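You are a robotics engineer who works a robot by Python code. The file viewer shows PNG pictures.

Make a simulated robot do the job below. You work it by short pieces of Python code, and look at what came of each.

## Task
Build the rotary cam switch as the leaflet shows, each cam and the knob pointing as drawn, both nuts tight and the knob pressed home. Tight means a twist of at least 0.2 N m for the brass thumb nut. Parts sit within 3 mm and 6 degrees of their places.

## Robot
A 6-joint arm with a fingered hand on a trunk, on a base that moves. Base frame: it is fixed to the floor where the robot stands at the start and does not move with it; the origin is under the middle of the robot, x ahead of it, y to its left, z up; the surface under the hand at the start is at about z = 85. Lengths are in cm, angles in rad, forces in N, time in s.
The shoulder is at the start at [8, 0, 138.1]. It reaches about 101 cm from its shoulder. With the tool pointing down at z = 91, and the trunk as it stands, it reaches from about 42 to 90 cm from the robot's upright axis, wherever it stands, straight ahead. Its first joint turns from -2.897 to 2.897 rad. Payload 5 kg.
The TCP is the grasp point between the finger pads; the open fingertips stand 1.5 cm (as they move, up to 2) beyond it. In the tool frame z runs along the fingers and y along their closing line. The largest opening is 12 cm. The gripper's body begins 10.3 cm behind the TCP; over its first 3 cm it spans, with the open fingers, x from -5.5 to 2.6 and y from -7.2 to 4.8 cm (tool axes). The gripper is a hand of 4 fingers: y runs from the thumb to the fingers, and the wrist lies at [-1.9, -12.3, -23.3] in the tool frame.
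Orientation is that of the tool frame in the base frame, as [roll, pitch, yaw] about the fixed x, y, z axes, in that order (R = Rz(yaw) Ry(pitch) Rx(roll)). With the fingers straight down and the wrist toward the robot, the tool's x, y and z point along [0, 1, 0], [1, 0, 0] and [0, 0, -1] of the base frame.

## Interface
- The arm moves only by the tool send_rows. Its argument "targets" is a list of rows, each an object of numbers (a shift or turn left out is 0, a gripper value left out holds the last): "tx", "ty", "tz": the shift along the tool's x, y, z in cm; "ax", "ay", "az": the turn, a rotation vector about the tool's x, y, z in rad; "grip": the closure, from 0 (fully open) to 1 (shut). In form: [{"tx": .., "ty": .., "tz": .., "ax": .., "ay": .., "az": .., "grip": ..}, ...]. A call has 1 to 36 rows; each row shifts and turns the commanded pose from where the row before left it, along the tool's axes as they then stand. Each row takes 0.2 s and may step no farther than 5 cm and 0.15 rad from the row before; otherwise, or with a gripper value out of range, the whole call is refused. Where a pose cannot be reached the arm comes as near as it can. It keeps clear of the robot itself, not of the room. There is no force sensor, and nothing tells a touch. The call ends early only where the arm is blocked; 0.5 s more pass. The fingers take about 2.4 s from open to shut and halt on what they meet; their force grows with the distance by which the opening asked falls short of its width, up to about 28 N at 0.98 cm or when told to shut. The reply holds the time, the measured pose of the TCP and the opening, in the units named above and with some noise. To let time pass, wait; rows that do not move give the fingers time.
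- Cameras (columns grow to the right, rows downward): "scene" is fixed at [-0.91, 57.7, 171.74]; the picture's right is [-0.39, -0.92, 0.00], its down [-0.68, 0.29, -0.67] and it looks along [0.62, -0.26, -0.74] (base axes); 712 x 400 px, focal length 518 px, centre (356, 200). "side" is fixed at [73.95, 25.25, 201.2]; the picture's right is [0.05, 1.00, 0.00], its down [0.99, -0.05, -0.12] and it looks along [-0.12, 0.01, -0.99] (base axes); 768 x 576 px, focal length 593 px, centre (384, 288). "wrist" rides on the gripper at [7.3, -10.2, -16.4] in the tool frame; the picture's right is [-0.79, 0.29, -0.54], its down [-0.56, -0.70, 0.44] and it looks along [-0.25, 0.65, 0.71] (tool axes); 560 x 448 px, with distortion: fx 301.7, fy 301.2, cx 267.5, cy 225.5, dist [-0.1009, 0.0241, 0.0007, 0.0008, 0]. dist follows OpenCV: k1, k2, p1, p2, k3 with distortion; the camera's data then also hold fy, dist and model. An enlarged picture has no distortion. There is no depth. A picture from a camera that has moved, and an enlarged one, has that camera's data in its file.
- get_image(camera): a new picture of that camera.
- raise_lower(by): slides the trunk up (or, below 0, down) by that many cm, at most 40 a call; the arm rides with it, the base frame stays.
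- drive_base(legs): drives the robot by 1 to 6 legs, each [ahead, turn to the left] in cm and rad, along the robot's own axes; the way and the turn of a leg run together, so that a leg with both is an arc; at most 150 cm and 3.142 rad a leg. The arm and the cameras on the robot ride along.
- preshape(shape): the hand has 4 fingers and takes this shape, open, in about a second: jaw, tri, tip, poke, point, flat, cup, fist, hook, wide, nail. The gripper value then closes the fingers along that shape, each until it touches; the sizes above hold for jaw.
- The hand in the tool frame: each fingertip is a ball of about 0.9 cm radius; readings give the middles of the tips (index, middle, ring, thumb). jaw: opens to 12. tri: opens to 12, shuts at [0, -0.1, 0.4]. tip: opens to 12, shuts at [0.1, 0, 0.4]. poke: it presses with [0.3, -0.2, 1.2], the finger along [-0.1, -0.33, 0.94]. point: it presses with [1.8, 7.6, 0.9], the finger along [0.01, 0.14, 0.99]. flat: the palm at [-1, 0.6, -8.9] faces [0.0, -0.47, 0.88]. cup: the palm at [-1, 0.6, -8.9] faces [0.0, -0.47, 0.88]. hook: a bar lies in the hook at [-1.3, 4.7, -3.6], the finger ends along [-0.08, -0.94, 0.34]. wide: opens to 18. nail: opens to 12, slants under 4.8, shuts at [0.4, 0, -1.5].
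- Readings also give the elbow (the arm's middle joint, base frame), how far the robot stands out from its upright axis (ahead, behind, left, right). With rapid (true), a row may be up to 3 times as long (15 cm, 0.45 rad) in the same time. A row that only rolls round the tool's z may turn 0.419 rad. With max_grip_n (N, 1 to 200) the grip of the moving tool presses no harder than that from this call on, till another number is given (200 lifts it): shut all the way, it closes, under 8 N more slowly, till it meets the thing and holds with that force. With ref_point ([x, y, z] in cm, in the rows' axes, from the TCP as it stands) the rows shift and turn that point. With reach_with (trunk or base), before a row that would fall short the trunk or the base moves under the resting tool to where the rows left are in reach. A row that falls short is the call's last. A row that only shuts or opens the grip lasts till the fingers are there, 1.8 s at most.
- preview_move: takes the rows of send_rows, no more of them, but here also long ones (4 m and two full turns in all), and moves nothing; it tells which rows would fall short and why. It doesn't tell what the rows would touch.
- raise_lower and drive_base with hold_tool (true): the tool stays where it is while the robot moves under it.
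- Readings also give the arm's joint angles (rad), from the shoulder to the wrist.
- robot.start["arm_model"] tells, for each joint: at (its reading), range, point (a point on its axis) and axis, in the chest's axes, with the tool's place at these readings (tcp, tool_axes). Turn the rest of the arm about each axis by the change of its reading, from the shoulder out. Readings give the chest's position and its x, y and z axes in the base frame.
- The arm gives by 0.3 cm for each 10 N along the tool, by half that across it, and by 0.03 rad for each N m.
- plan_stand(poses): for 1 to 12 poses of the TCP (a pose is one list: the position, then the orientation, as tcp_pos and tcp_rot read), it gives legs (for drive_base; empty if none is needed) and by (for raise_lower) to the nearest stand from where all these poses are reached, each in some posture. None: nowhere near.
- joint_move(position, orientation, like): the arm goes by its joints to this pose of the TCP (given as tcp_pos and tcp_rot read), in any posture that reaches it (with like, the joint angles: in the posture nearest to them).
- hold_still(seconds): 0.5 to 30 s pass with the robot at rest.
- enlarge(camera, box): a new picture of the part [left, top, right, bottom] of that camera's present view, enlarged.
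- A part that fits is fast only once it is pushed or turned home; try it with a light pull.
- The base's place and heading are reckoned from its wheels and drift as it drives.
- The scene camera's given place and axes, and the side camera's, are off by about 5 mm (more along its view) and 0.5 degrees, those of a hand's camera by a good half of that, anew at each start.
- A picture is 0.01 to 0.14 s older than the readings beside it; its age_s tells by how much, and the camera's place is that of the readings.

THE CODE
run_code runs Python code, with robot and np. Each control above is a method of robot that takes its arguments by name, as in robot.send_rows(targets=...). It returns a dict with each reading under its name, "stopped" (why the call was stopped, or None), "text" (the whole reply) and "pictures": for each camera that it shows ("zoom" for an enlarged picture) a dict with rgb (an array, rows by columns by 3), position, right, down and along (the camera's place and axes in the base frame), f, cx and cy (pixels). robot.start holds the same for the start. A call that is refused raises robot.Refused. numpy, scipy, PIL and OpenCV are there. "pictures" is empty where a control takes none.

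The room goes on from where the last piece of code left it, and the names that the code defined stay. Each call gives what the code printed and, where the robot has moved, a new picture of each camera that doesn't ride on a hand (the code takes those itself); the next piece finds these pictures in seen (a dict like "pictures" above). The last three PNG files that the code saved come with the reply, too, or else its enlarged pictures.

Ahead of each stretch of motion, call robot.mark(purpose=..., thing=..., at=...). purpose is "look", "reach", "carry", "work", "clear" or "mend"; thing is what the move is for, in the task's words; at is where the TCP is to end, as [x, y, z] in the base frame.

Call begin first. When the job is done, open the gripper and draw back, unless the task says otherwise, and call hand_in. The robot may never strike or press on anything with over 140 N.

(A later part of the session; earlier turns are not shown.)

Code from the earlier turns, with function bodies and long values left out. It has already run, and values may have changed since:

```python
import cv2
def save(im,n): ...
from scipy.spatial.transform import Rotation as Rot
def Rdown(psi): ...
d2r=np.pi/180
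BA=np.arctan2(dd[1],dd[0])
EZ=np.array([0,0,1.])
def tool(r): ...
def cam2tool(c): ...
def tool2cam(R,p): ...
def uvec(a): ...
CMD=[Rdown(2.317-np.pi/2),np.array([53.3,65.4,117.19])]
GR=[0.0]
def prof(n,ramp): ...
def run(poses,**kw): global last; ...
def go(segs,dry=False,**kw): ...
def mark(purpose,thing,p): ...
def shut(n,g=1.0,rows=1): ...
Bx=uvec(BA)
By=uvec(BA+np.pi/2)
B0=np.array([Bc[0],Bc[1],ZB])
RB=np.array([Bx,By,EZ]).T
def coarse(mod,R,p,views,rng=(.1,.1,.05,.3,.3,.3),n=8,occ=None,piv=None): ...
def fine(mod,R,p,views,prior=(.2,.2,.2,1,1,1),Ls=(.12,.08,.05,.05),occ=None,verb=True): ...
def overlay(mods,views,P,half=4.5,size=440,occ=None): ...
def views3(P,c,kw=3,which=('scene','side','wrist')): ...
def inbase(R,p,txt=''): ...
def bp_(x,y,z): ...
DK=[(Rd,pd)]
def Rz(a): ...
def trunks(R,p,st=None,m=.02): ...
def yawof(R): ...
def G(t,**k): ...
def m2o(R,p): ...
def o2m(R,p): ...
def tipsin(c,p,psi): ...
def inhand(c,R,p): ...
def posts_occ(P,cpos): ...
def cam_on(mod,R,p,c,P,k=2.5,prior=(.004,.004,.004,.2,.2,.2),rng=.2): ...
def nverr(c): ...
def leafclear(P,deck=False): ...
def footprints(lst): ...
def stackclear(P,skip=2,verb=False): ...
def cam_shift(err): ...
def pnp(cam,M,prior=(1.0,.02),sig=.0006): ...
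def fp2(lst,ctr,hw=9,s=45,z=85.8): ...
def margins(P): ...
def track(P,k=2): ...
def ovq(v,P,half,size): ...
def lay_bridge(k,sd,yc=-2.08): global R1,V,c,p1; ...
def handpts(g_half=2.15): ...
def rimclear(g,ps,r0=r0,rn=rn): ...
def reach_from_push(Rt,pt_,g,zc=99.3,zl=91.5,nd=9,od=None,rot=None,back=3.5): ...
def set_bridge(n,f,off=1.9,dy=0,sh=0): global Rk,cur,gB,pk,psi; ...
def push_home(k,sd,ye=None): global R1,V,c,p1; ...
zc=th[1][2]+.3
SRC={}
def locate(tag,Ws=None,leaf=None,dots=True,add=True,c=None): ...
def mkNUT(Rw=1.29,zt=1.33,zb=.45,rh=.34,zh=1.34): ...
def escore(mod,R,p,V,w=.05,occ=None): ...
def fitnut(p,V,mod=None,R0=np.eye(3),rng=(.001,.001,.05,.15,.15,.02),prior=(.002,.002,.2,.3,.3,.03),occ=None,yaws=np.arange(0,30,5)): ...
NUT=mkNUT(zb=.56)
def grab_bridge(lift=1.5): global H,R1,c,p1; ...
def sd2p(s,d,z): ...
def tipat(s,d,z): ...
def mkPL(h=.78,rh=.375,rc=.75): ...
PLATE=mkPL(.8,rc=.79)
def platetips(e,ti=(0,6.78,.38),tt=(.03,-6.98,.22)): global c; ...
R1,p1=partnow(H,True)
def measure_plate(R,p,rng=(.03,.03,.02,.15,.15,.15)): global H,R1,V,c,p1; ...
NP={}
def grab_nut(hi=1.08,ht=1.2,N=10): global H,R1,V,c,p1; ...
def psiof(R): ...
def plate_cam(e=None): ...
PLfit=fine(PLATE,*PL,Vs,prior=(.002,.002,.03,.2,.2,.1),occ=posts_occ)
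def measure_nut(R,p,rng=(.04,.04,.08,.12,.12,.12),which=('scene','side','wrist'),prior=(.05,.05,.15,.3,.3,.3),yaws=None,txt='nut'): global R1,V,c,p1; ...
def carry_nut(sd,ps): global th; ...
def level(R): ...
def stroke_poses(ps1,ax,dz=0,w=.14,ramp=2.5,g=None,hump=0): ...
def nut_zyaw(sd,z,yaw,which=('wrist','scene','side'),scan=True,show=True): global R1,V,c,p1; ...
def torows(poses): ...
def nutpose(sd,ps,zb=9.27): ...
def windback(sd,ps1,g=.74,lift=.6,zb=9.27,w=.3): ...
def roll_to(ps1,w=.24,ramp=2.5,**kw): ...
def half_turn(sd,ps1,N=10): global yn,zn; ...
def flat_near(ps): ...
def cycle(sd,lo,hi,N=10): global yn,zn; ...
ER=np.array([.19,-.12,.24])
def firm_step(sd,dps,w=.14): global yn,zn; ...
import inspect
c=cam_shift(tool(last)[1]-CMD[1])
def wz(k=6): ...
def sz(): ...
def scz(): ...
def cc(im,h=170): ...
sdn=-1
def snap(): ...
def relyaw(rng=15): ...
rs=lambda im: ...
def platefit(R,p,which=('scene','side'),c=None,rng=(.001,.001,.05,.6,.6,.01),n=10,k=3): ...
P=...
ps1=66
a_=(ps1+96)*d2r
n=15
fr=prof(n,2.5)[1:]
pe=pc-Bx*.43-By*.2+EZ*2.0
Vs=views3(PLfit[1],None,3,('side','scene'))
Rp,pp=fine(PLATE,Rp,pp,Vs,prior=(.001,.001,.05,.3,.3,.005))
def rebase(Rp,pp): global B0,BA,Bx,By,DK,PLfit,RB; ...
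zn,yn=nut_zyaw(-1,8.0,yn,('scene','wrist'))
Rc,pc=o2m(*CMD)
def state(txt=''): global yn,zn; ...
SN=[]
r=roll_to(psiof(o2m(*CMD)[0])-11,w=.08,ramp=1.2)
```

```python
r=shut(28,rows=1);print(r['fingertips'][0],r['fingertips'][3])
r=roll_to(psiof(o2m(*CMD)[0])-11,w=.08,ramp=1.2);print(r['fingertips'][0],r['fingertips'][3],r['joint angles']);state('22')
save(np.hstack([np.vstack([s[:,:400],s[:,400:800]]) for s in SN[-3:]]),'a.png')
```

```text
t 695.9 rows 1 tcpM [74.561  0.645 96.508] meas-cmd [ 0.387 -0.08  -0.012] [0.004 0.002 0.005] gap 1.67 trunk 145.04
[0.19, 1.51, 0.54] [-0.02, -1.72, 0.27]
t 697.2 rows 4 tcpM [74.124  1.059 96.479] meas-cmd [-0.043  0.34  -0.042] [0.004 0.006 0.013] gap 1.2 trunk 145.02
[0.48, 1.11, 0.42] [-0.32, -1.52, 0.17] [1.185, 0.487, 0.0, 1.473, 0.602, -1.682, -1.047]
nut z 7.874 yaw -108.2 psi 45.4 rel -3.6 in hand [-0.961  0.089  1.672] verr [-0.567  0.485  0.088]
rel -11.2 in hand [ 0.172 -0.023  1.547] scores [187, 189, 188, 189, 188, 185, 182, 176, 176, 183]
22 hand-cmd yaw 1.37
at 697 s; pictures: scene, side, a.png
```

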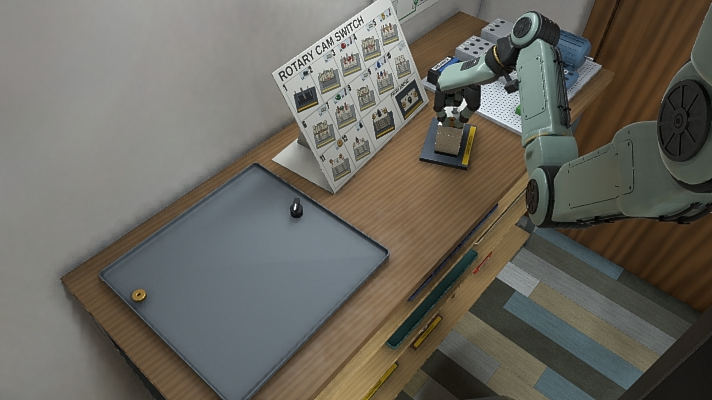

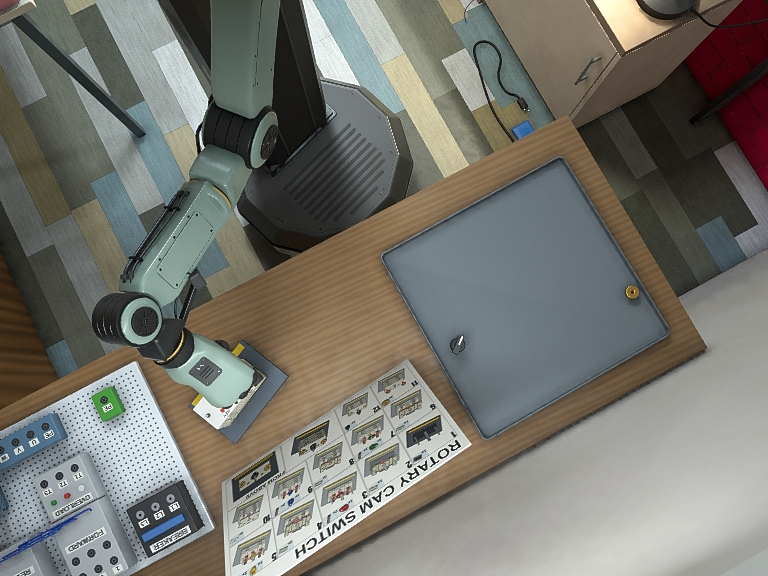

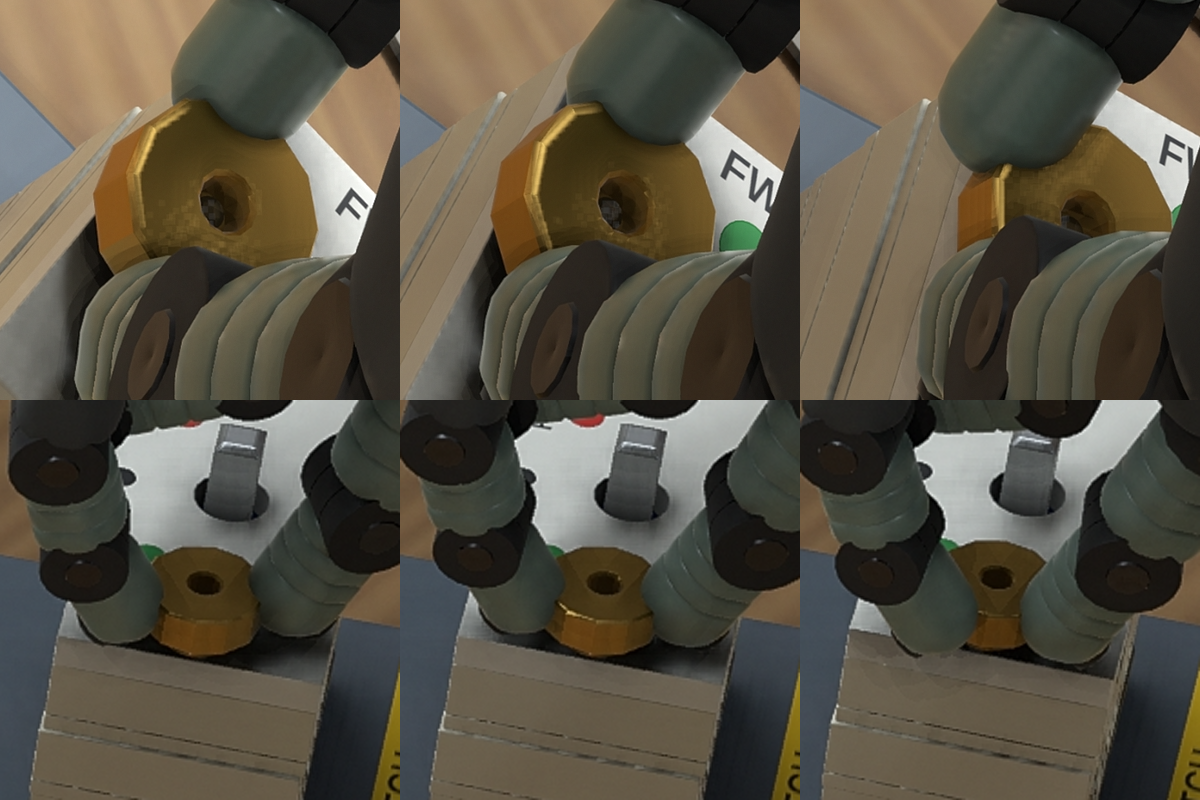

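```python
Rc,pc=o2m(*CMD);mark('mend','brass thumb nut',pc+EZ*2.6)
run([(CMD[0],CMD[1],.72)],max_grip_n=30)
Rn=Rdown(52*d2r)
go([dict(R=Rn,p=pc+EZ*2.6,g=.6,n=3,ramp=1)])
r=robot.preshape(shape='tri');last=r;GR[0]=0;print(r['fingertips'],r['finger_gap'])
r=run([(CMD[0],CMD[1],.68)],max_grip_n=30);print(r['fingertips'],r['finger_gap'])
Vs=views3(PLfit[1],None,3,('side','scene'))
Rp,pp=coarse(PLATE,*PLfit,Vs,rng=(.001,.001,.02,.2,.2,.005),n=5);Rp,pp=fine(PLATE,Rp,pp,Vs,prior=(.001,.001,.05,.3,.3,.005));inbase(Rp,pp,'plate');inbase(*PLfit,'was')
save(np.hstack([overlay([(PLATE,Rp,pp)],Vs,pp,8,500),cv2.resize(zc('wrist',257,270,2.5)['rgb'],(625,500))]),'a.png')
```

```text
t 698.9 rows 1 tcpM [74.591  0.675 96.589] meas-cmd [ 0.417 -0.05   0.068] [-0.001  0.     0.008] gap 3.44 trunk 145.04
t 700.0 rows 3 tcpM [74.491  0.528 99.153] meas-cmd [ 0.316 -0.196  0.033] [-0.    -0.004  0.001] gap 4.67 trunk 145.04
[[1.08, 6.86, 0.37], [-1.22, 6.36, 0.54], [-3.23, -0.8, -6.58], [-0.03, -6.93, 0.13]] 10.98
t 703.6 rows 1 tcpM [74.501  0.528 99.163] meas-cmd [ 0.326 -0.196  0.043] [-0.    -0.004  0.001] gap 3.93 trunk 145.04
[[1.1, 2.79, 0.49], [-1.04, 2.78, 0.36], [-3.23, -0.8, -6.58], [0.01, -2.73, 0.31]] 3.93
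fit n [156, 210] med 0.57 sd [0.001 0.001 0.001 0.003 0.003 0.005]
plate in base frame: pos [0.294 0.164 7.208] rpy deg [ 0.06  0.   -0.89]
was in base frame: pos [0.037 0.072 7.205] rpy deg [0.05 0.02 0.11]
at 704 s; pictures: scene, side, a.png
```

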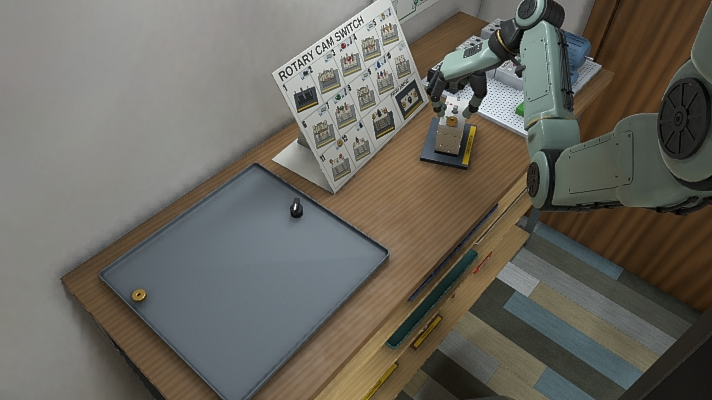

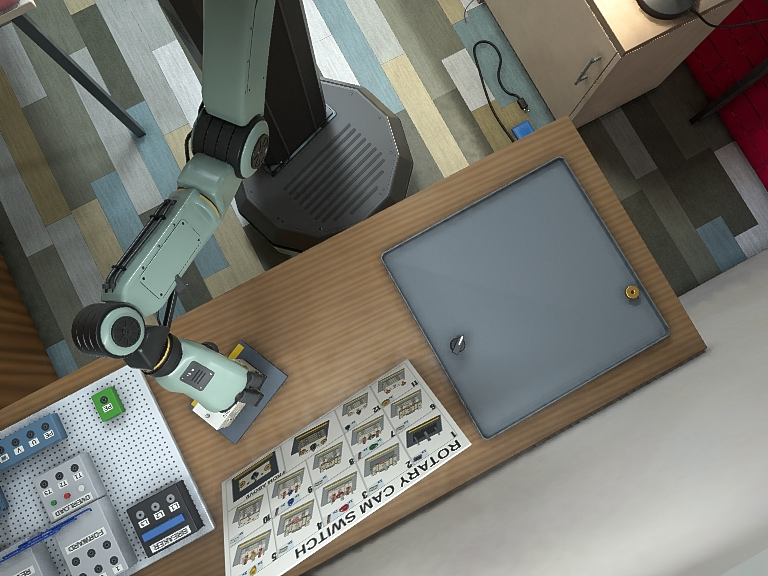

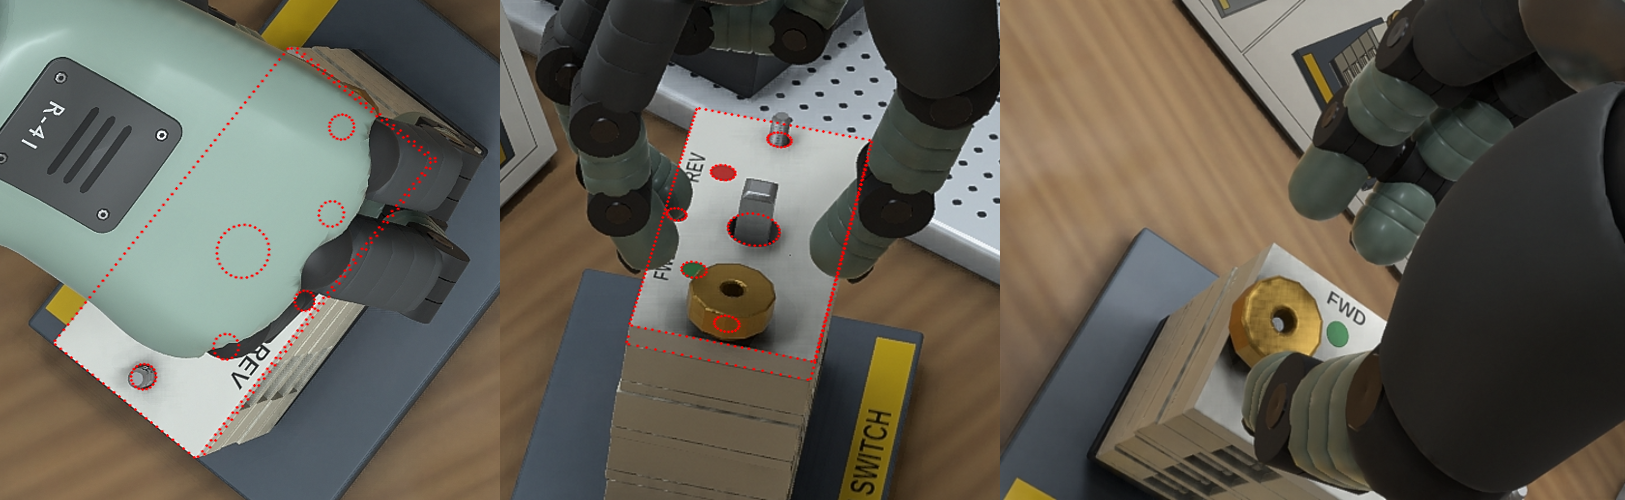

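```python
rebase(Rp,pp)
zn,yn=nut_zyaw(-1,8.0,yn,('scene','wrist'),show=False)
h=inhand(c,R1,p1)[1];Rc,pc=o2m(*CMD);d=Rc@(h-np.array([.03,.1,1.6]));print(h,d)
mark('work','brass thumb nut',pc+d)
go([dict(R=Rc,p=pc+d,g=.72,v=1.0,ramp=2)])
r=shut(28,rows=3);print(r['fingertips'])
def state(txt=''):
    global zn,yn
    zn,yn=nut_zyaw(sdn,zn,yn,('scene','wrist'),show=False);SN.append(snap())
    print(txt,'hand-cmd yaw',round(psiof(cam2tool(c)[0])-psiof(o2m(*CMD)[0]),2))
SN=[];state('grip')
save(np.hstack([np.vstack([s[:,:400],s[:,400:800]]) for s in SN[-3:]]),'a.png')
```

```text
B0 [78.258 -2.493 87.07 ] BA -0.7068331240610931 -40.49855482874756
nut z 8.02 yaw -114.1 psi 51.9 rel 14.0 in hand [-0.169  0.119  4.242] verr [ 0.281 -0.114  0.211]
[-0.169  0.119  4.242] [ 0.169 -0.108 -2.642]
t 705.0 rows 5 tcpM [74.705  0.406 96.428] meas-cmd [ 0.36 -0.21 -0.05] [-0.001 -0.002  0.001] gap 3.43 trunk 145.05
t 706.7 rows 3 tcpM [74.493  0.524 96.418] meas-cmd [ 0.15 -0.09 -0.06] [ 0.002 -0.002 -0.001] gap 1.47 trunk 145.04
[[1.09, 1.5, 0.37], [-1.16, 1.34, 0.28], [-3.32, -0.85, -7.02], [0.05, -1.38, 0.22]]
nut z 7.979 yaw -105.9 psi 51.6 rel -7.5 in hand [-0.277  0.281  1.756] verr [-0.054 -0.065  0.325]
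grip hand-cmd yaw -0.4
at 707 s; pictures: scene, side, a.png
```

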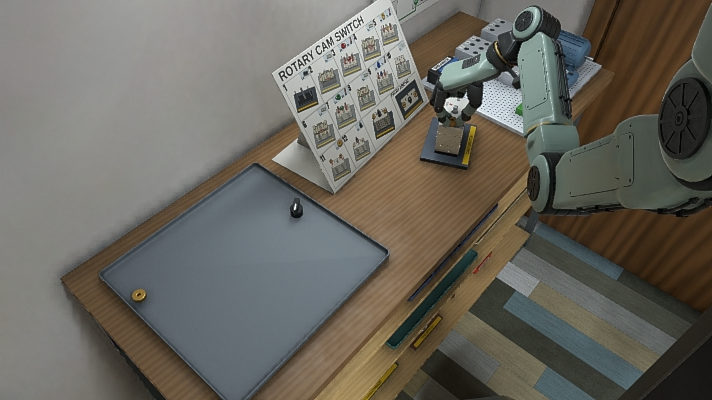

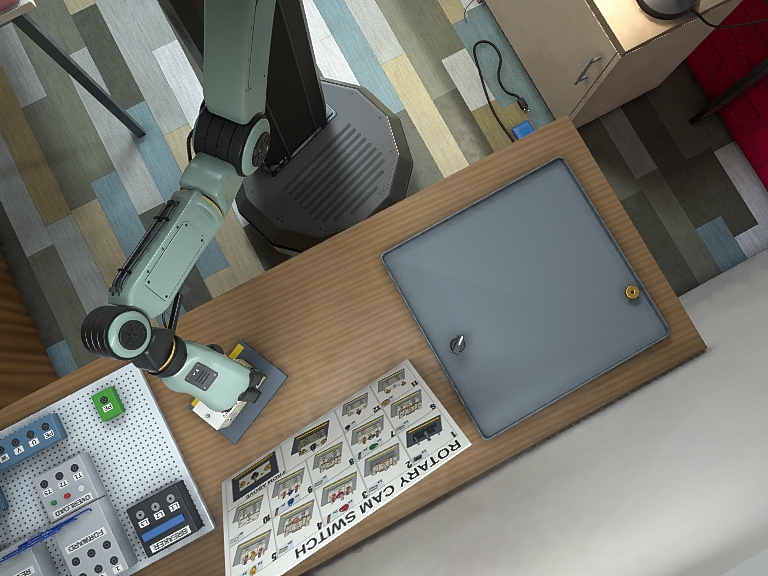

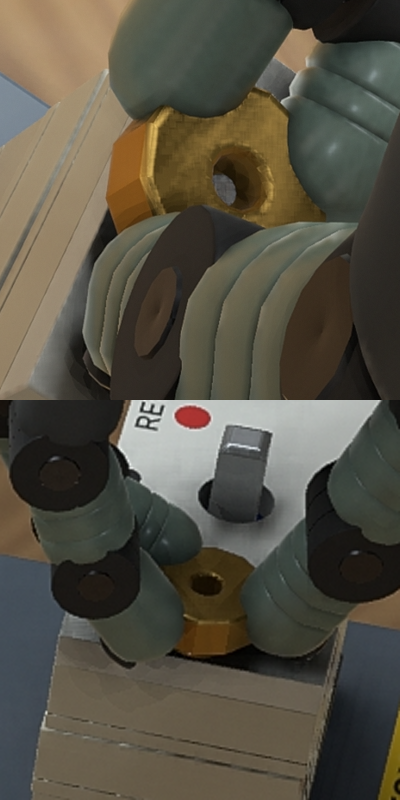

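```python
r=roll_to(psiof(o2m(*CMD)[0])-16,w=.08,ramp=1.2);print(r['fingertips']);state('16')
save(np.hstack([np.vstack([s[:,:400],s[:,400:800]]) for s in SN[-3:]]),'a.png')
```

```text
t 708.2 rows 5 tcpM [74.423  0.523 96.378] meas-cmd [ 0.08 -0.09 -0.1 ] [0.003 0.001 0.007] gap 1.28 trunk 144.92
[[1.09, 1.21, 0.39], [-1.23, 1.59, 0.2], [-3.41, -0.54, -7.73], [-0.28, -1.37, 0.19]]
nut z 7.995 yaw -114.0 psi 36.1 rel -0.1 in hand [-0.046  0.129  1.411] verr [ 0.203 -0.05  -0.003]
16 hand-cmd yaw 0.13
at 708 s; pictures: scene, side, a.png
```

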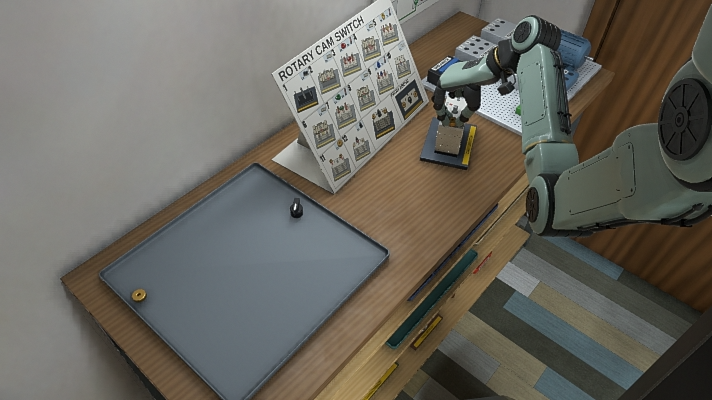

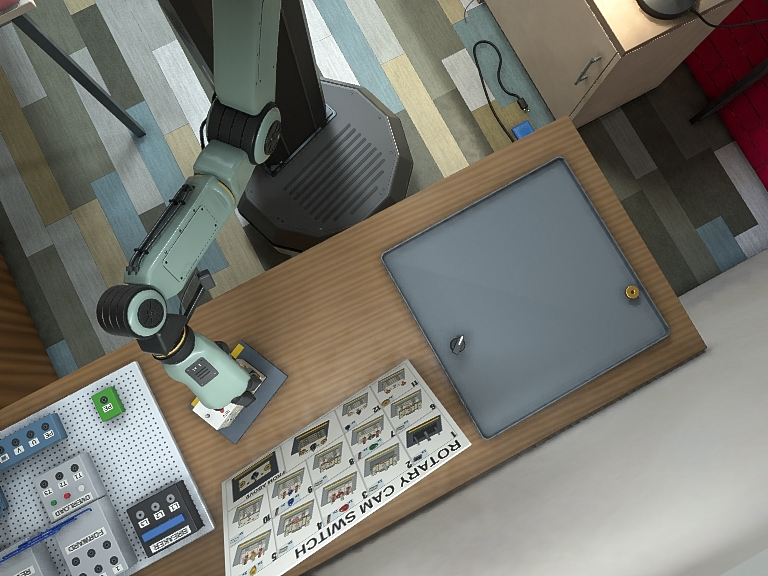

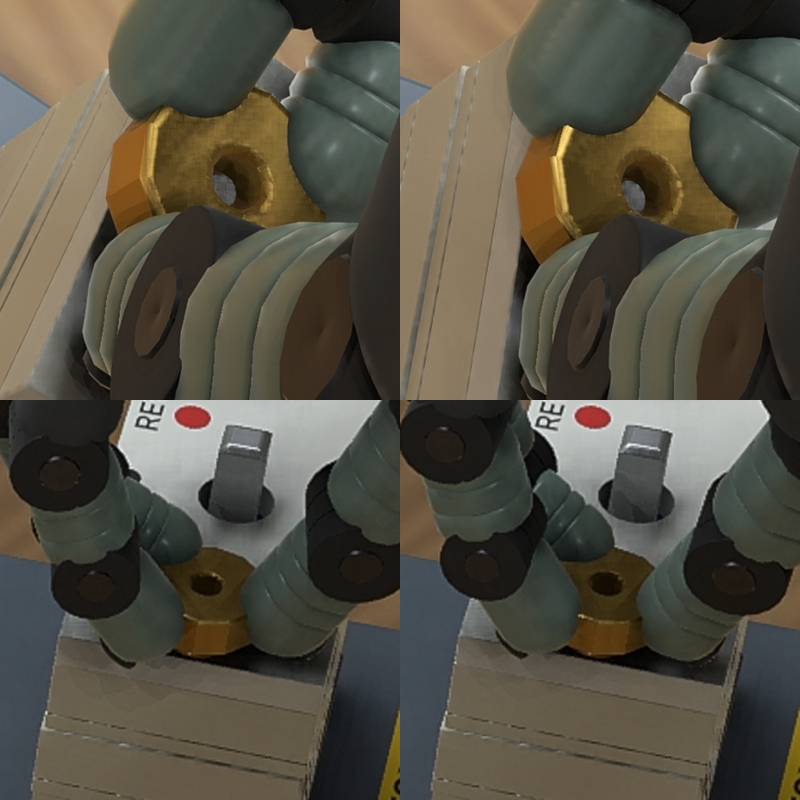

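```python
r=roll_to(psiof(o2m(*CMD)[0])-14,w=.08,ramp=1.2);print(r['fingertips']);state('30')
save(np.hstack([np.vstack([s[:,:400],s[:,400:800]]) for s in SN[-3:]]),'a.png')
```

```text
t 709.7 rows 5 tcpM [74.532  0.605 96.308] meas-cmd [ 0.19 -0.01 -0.17] [0.004 0.001 0.017] gap 1.21 trunk 144.92
[[1.17, 1.02, 0.31], [-1.16, 1.61, 0.37], [-3.41, -0.54, -7.73], [-0.47, -1.36, 0.19]]
nut z 7.945 yaw -114.8 psi 22.6 rel 12.6 in hand [ 0.168 -0.107  0.84 ] verr [ 0.498 -0.166 -0.623]
30 hand-cmd yaw 0.6
at 710 s; pictures: scene, side, a.png
```

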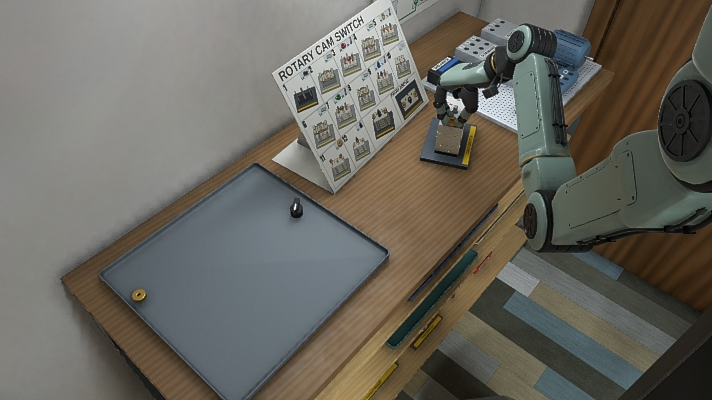

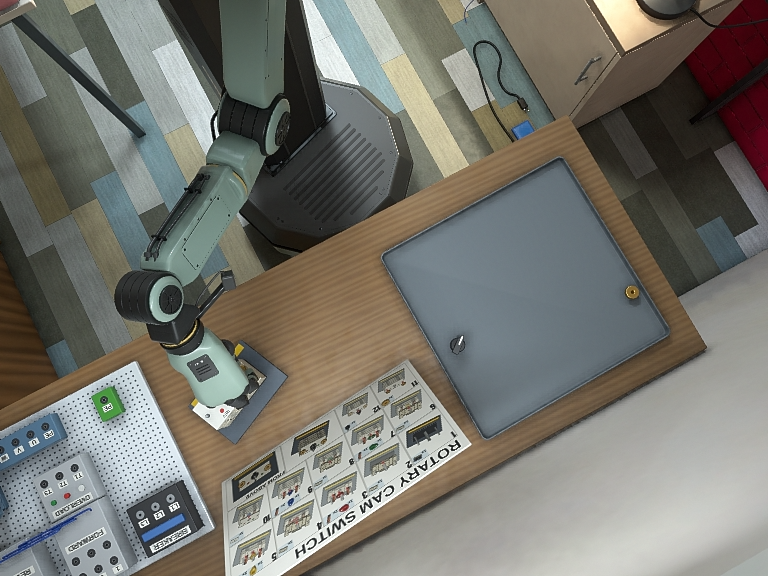

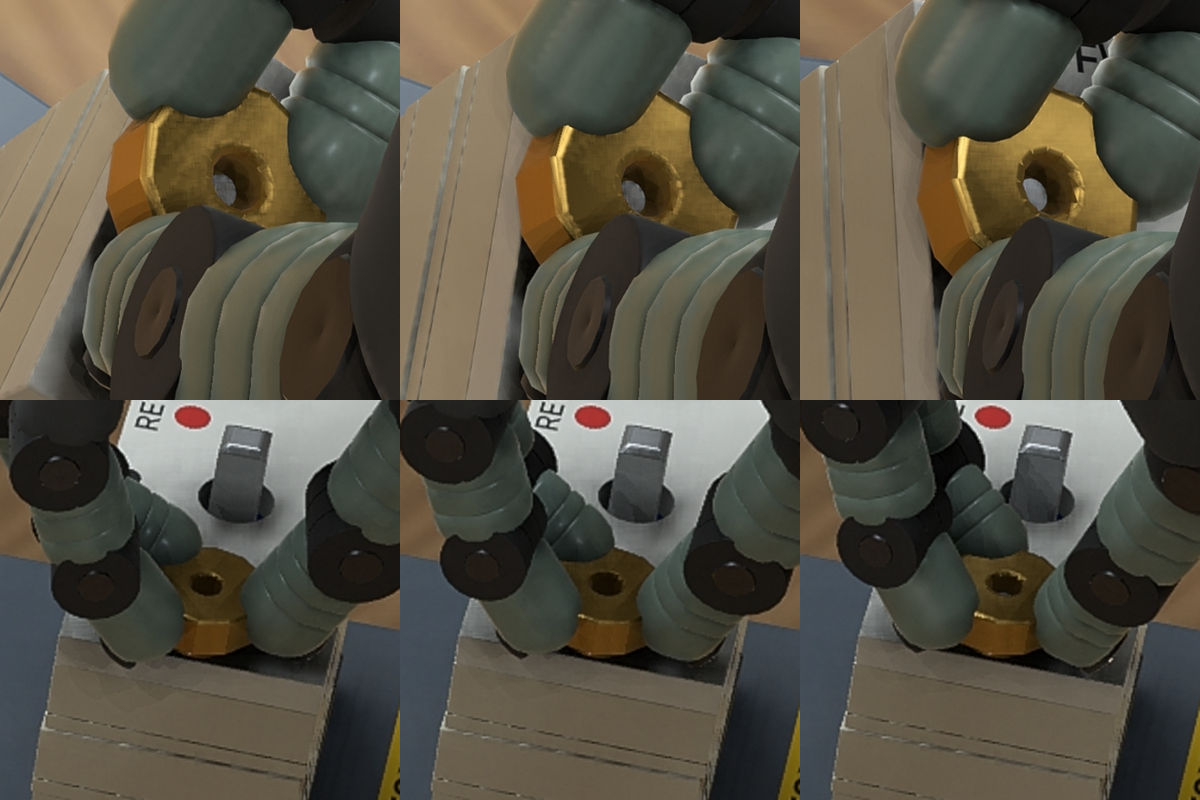

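```python
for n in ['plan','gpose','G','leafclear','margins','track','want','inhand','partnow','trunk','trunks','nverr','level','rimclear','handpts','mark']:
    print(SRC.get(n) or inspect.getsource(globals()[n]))
print(NP['nut2'],yawof(NP['nut2'][0])/d2r)
cur='nut2';Rk,pk=NP[cur];psi=16*d2r
Vs=views3(pk+EZ,None,3,('side','scene'));R2,p2=fine(NUT,Rk,pk,Vs,prior=(.002,.002,.1,.2,.2,.02));print(p2,yawof(R2)/d2r)
save(overlay([(NUT,R2,p2)],Vs,p2+EZ*.7,6,500),'a.png')
```

```text
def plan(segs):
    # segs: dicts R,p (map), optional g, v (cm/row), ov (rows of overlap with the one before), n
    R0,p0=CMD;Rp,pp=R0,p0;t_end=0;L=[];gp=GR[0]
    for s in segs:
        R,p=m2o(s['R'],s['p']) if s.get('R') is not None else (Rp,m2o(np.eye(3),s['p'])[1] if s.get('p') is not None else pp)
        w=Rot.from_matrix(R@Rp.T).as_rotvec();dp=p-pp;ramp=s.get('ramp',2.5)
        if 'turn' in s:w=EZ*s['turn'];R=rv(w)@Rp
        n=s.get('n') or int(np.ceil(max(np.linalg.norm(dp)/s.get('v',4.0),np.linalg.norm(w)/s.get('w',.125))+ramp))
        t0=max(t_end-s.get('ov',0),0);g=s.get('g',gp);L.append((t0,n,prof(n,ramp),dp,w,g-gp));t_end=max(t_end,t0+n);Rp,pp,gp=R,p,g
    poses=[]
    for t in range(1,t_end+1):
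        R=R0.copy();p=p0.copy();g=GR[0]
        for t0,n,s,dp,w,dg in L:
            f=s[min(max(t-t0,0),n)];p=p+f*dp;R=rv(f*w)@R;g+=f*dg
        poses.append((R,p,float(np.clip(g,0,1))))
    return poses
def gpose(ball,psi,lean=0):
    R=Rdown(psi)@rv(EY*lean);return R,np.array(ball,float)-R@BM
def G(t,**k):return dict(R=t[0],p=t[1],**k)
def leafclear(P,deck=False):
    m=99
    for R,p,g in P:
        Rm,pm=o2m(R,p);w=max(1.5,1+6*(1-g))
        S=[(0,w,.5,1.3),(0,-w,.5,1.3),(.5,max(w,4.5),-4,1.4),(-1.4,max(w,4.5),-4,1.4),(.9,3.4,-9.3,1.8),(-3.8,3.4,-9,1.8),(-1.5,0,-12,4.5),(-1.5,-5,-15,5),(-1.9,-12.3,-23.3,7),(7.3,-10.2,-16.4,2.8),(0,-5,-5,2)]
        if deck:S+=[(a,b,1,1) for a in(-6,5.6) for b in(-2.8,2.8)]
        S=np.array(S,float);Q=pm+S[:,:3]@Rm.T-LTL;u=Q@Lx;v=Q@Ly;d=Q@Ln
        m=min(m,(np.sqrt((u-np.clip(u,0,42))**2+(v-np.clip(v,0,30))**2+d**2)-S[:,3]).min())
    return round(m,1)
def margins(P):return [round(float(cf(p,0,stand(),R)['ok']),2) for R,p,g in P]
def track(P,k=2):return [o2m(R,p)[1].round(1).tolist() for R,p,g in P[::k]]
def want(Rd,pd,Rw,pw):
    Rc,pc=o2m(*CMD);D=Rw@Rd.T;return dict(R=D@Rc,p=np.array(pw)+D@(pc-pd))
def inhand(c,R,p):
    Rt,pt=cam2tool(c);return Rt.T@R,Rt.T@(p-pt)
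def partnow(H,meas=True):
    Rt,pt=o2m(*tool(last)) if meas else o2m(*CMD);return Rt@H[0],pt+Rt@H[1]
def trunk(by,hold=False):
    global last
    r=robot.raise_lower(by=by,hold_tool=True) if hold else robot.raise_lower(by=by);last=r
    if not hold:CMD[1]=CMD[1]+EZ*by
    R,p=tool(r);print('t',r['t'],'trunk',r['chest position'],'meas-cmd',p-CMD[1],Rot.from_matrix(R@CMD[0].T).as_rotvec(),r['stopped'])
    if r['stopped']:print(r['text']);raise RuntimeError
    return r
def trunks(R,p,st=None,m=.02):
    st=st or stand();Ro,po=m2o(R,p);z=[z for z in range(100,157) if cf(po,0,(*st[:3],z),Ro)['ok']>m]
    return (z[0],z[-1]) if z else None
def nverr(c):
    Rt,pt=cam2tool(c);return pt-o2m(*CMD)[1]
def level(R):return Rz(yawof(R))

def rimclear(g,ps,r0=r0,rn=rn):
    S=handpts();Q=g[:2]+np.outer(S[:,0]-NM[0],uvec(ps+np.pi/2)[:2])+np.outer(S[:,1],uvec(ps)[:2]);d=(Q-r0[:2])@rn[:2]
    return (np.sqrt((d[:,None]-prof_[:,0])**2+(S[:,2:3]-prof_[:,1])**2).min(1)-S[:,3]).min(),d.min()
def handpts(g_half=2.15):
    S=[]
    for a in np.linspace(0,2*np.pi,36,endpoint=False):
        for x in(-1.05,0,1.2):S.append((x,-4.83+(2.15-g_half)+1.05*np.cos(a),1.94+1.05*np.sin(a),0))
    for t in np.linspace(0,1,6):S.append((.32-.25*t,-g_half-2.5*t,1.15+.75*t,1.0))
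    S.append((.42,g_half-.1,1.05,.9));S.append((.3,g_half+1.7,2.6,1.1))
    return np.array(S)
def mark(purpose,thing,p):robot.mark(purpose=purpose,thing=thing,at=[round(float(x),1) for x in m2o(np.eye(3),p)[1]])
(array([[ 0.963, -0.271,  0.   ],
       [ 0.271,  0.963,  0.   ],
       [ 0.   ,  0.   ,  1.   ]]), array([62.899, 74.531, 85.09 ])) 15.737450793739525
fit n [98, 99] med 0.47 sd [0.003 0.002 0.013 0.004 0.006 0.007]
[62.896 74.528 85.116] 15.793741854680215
at 710 s; pictures: a.png
```

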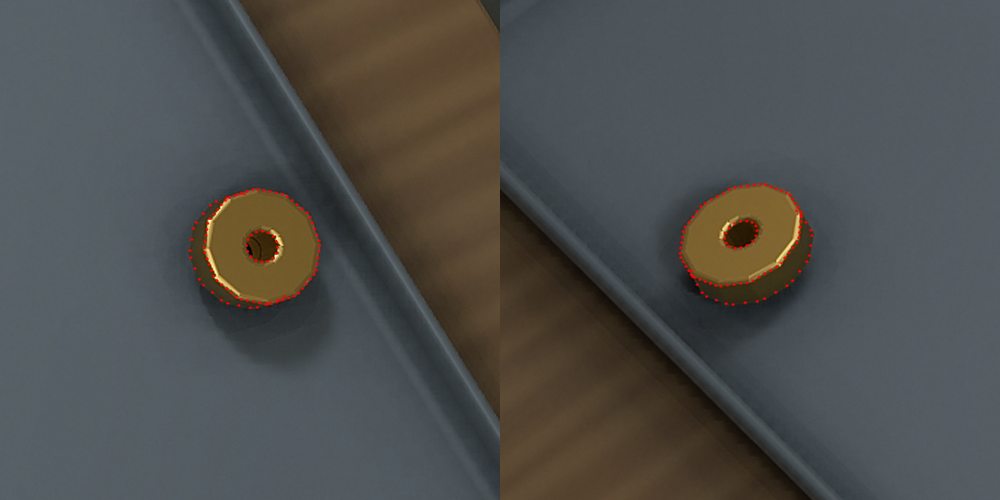

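```python
def tripose(pn,ps,h=1.58):
    R=Rdown(ps);return R,np.array(pn)-R@np.array([.03,.15,h])
for a in(10,16,22,28):print(a,trunks(*tripose(pk+EZ*2,a*d2r)),trunks(*tripose(pk,a*d2r)))
for a in(72,68,64,60,-100,-110,-120):print(a,trunks(*tripose(bp_(4.7,0,8.0),a*d2r)))
psi=17*d2r;tg=tripose(pk+EZ*2.2-np.array([.35,-.15,.2]),psi);Rc,pc=o2m(*CMD)
def path2():
    segs=[dict(R=Rc,p=pc+EZ*3.2,v=1.6,ramp=2),dict(R=tg[0],p=[67,33,pc[2]+1],ov=2,ramp=4,v=4.2),dict(R=tg[0],p=tg[1]+EZ*3.5,ov=4,ramp=4,v=4.2),G(tg,ov=4,n=6)]
    return segs
P=go(path2(),dry=True);print(leafclear(P),stackclear(P,2),margins(P));print(track(P))
save(SN[-1],'a.png')
```

```text
10 (100, 147) (100, 145)
16 (100, 148) (100, 146)
22 (100, 149) (100, 147)
28 (100, 150) (100, 148)
72 (125, 144)
68 (124, 147)
64 (123, 149)
60 (122, 151)
-100 (132, 156)
-110 (135, 151)
-120 (137, 146)
rows 27 margin,elbow (np.float64(0.38215699360867844), np.float64(105.58003973713092)) max step 4.152292598095659 0.01091
7.4 1.8 [0.46, 0.43, 0.4, 0.39, 0.4, 0.41, 0.42, 0.44, 0.45, 0.47, 0.49, 0.5, 0.51, 0.53, 0.55, 0.57, 0.59, 0.62, 0.65, 0.69, 0.74, 0.76, 0.62, 0.5, 0.42, 0.39, 0.38]
[[74.3, 0.6, 96.9], [74.2, 1.1, 99.2], [73.3, 5.2, 99.4], [71.6, 12.8, 98.9], [69.8, 20.9, 98.3], [68.0, 28.9, 97.7], [66.6, 36.7, 97.0], [65.7, 44.3, 96.0], [64.9, 51.9, 95.1], [64.1, 59.5, 94.1], [63.2, 67.0, 93.1], [62.6, 72.7, 91.6], [62.4, 74.6, 89.5], [62.4, 74.6, 88.7]]
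at 710 s; pictures: a.png
```

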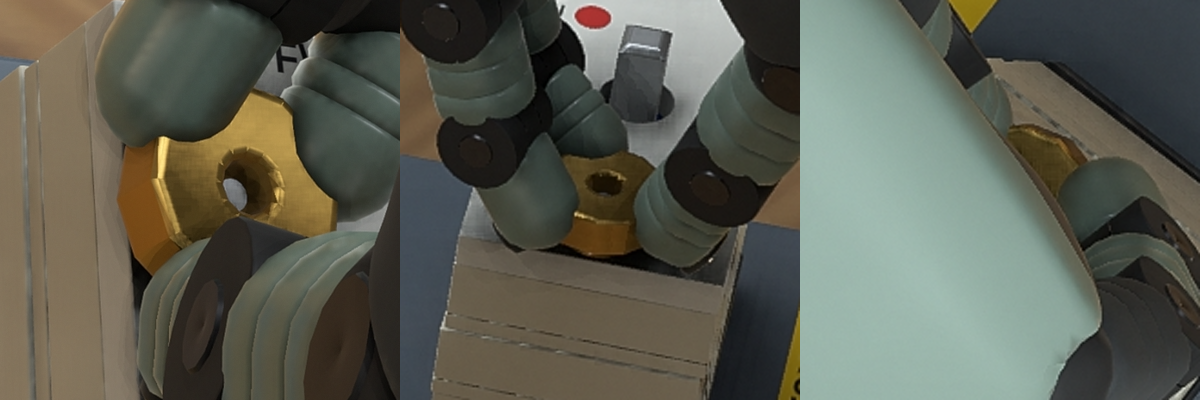

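```python
mark('clear','brass thumb nut',pc+EZ*3.2)
run([(CMD[0],CMD[1],.69)],max_grip_n=30)
mark('reach','brass thumb nut',tg[1]-EZ*2.2)
go(path2())
c=cam_shift(tool(last)[1]-CMD[1]);c=cam_on(NUT,Rk,pk,c,pk+EZ,k=4,prior=(.002,.002,.002,.2,.2,.2),rng=.2);print(nverr(c),inhand(c,Rk,pk)[1],last['fingertips'])
V=views3(pk+EZ,c,3);save(overlay([(NUT,Rk,pk)],V,pk+EZ*1.5,5,500),'a.png')
Vs=views3(PLfit[1],None,4,('side','scene'))
Rp,pp=coarse(PLATE,*PLfit,Vs,rng=(.001,.001,.02,.2,.2,.005),n=5);Rp,pp=fine(PLATE,Rp,pp,Vs,prior=(.001,.001,.05,.3,.3,.005));inbase(Rp,pp,'plate');inbase(*PLfit,'was')
rebase(Rp,pp);Rn1,pn1=fitnut(bp_(-4.7,0,8),Vs,occ=posts_occ);inbase(Rn1,pn1,'nut1');print(yawof(Rn1)/d2r%30)
save(overlay([(PLATE,Rp,pp),(NUT,Rn1,pn1)],Vs,pp,8,650),'b.png')
```

```text
t 711.2 rows 1 tcpM [74.704  0.437 96.408] meas-cmd [ 0.36 -0.18 -0.07] [ 0.002 -0.002  0.003] gap 3.73 trunk 145.05
t 717.1 rows 27 tcpM [62.61  74.37  88.619] meas-cmd [ 0.192 -0.241 -0.051] [-0.     0.004  0.006] gap 3.77 trunk 145.05
[ 0.21  -0.273 -0.105] [0.109 0.319 3.475] [[1.12, 2.84, 0.55], [-1.23, 2.76, 0.51], [-3.33, -0.78, -6.49], [0.0, -2.92, 0.43]]
fit n [315, 300] med 0.53 sd [0.001 0.001 0.001 0.003 0.003 0.006]
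plate in base frame: pos [0.019 0.072 7.23 ] rpy deg [ 0.07 -0.06  0.18]
was in base frame: pos [0.037 0.072 7.208] rpy deg [0.06 0.   0.11]
B0 [78.244 -2.481 87.07 ] BA -0.7055813321995786 -40.42683243825395
fit n [101, 91] med 0.64 sd [0.008 0.002 0.015 0.005 0.01  0.009]
nut1 in base frame: pos [-4.723  0.077  8.015] rpy deg [ 1.2  -0.18 48.47]
8.046801834530159
at 717 s; pictures: scene, side, a.png, b.png
```

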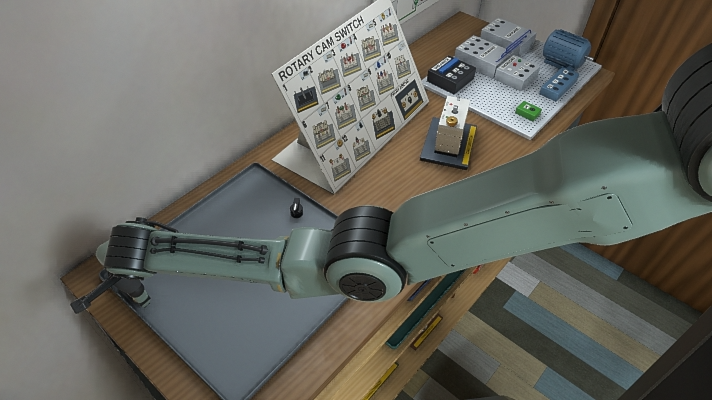

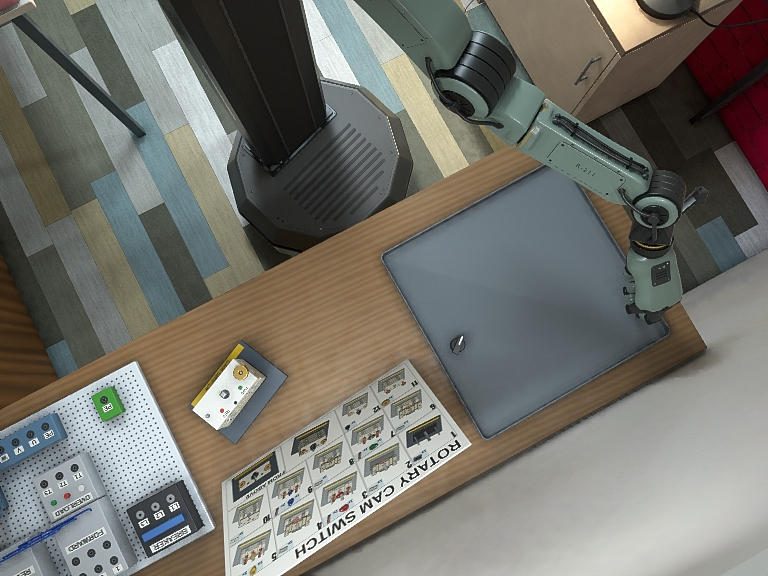

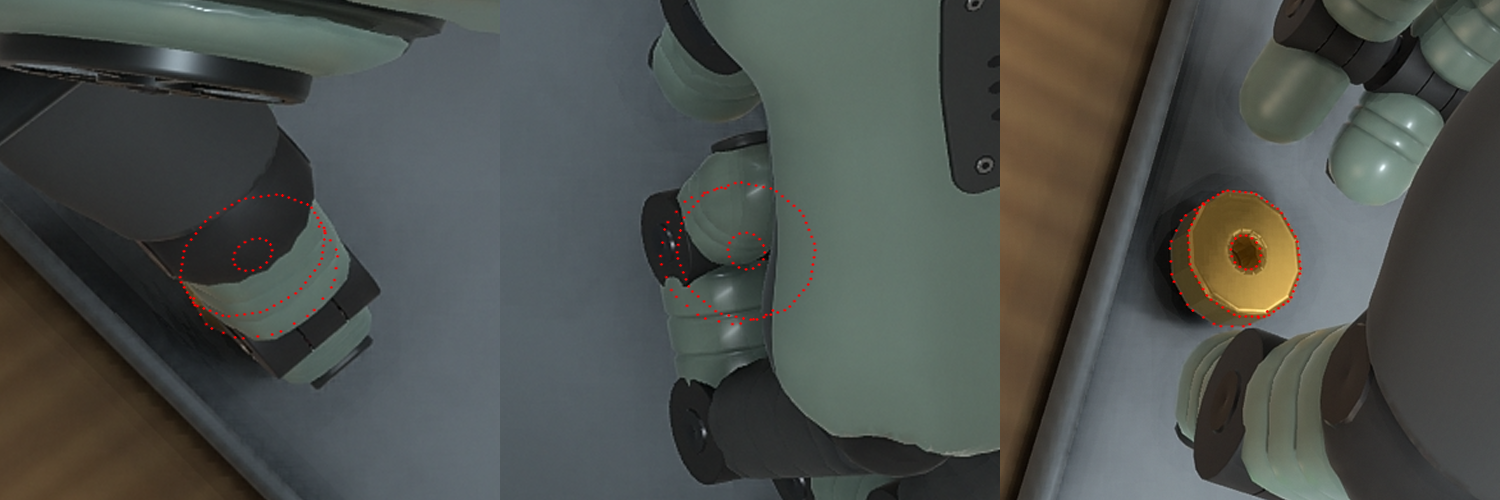

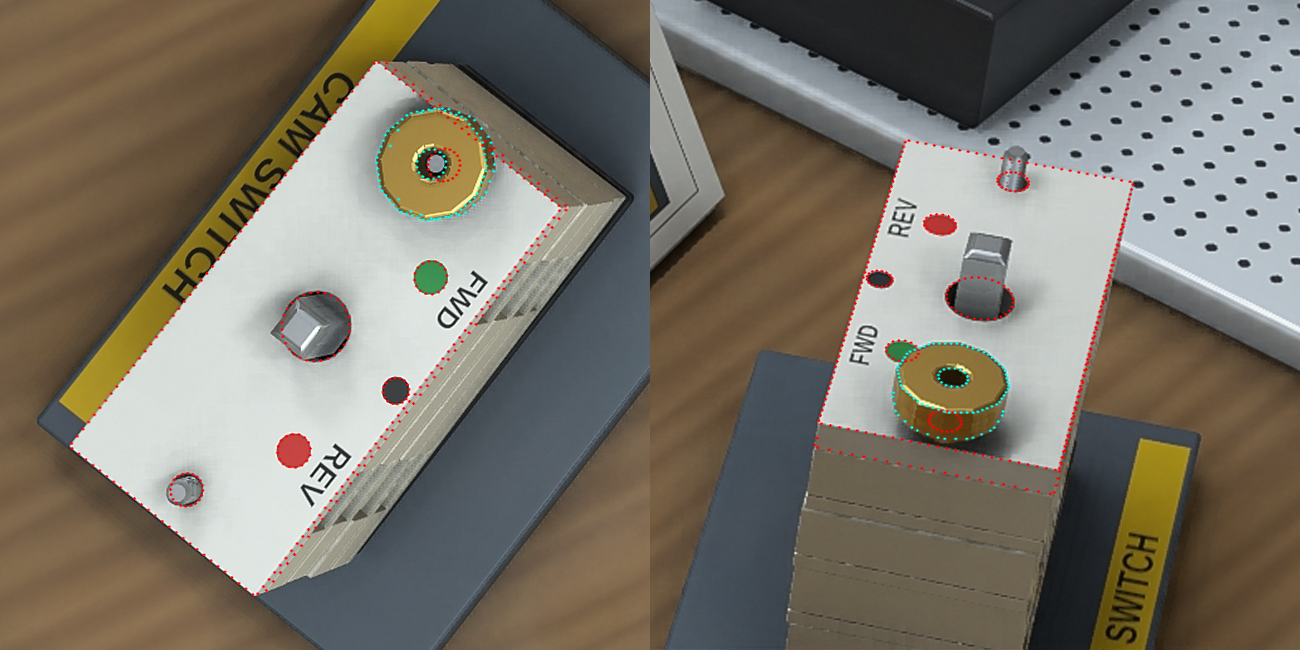

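```python
h=inhand(c,Rk,pk)[1];Rc,pc=o2m(*CMD);err=nverr(c);Dv=cam2tool(c)[0]@Rc.T
d=Rc@(h-np.array([-.02,.17,1.6]));go([dict(R=Rc,p=pc+d,g=.72,v=1.0,ramp=2)])
r=shut(10,rows=3);print(r['fingertips'])
if r['finger_gap']>2.4:r=shut(10,rows=4);print(r['fingertips'])
Rc,pc=o2m(*CMD);c=tool2cam(Dv@Rc,pc+err);V=views3(pk+EZ*.9,c,5,('wrist',))
R1,p1=coarse(NUT,Rk,pk,V,rng=(.02,.02,.1,.12,.12,.03),n=6);R1,p1=fine(NUT,R1,p1,V,prior=(.05,.05,.1,.2,.2,.05))
print(p1-pk,Rot.from_matrix(Rk.T@R1).as_rotvec()/d2r,inhand(c,R1,p1)[1])
save(overlay([(NUT,R1,p1)],V,p1+EZ*.8,2.8,600),'a.png')
```

```text
t 718.3 rows 4 tcpM [62.746 74.746 86.926] meas-cmd [ 0.226 -0.031  0.131] [-0.     0.004  0.006] gap 3.48 trunk 145.06
t 720.0 rows 3 tcpM [62.716 74.726 86.926] meas-cmd [ 0.196 -0.051  0.131] [-0.     0.004  0.006] gap 1.51 trunk 145.06
[[1.18, 1.64, 0.49], [-1.12, 1.82, 0.57], [-3.34, -0.8, -7.18], [0.05, -1.84, 0.46]]
fit n [60] med 0.36 sd [0.009 0.012 0.02  0.043 0.016 0.051]
[-0.172 -0.087 -0.045] [ 1.38   0.447 -1.007] [-0.054 -0.02   1.645]
at 720 s; pictures: scene, side, a.png
```

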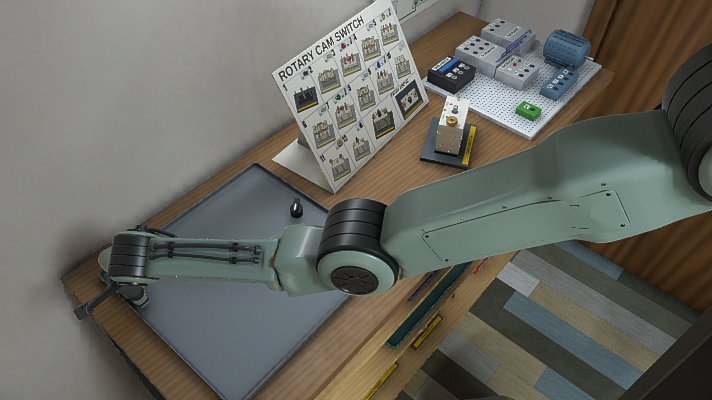

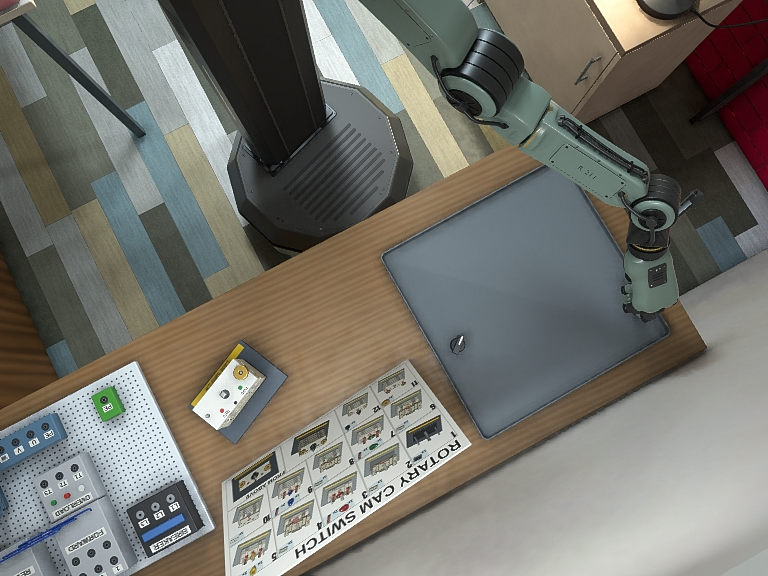

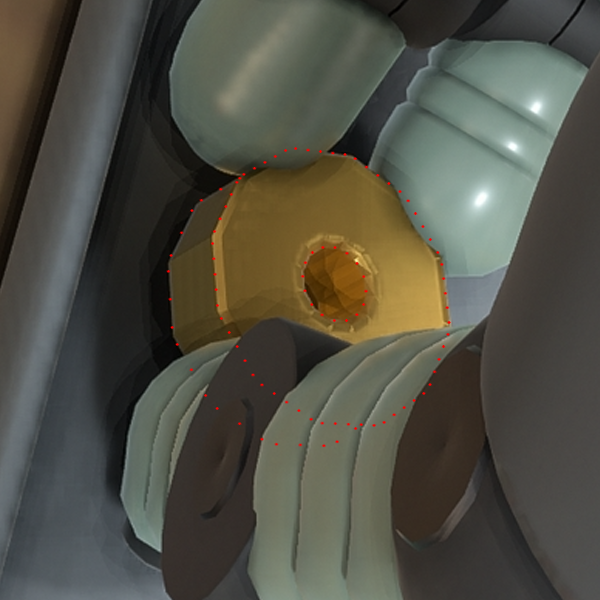

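```python
H=inhand(c,R1,p1);H=(Rdown(0).T@Rz(yawof(R1)-psiof(cam2tool(c)[0])*d2r),np.array([-.04,-.0,1.62]));sdn=1
q,up=carry_nut(1,64)
```

```text
rows 29 margin,elbow (np.float64(0.25166835127032644), np.float64(106.879387207113)) max step 3.8108545199862984 0.08635
leaf 1.8 [[-19.7, 17.6, 7.7], [-13.7, 13.2, 9.2], [-7.7, 8.8, 10.4], [-1.6, 4.4, 10.6], [2.9, 1.1, 10.4], [4.4, -0.0, 9.8]] 0.25
Traceback (most recent call last):
  File "code238", line 2, in <module>
    q,up=carry_nut(1,64)
         ~~~~~~~~~^^^^^^
  File "code203", line 23, in carry_nut
    if leafclear(P)<2.5 or min(margins(P))<0:raise RuntimeError
                                             ^^^^^^^^^^^^^^^^^^
RuntimeError
at 720 s; pictures: none, as the robot has not moved
```

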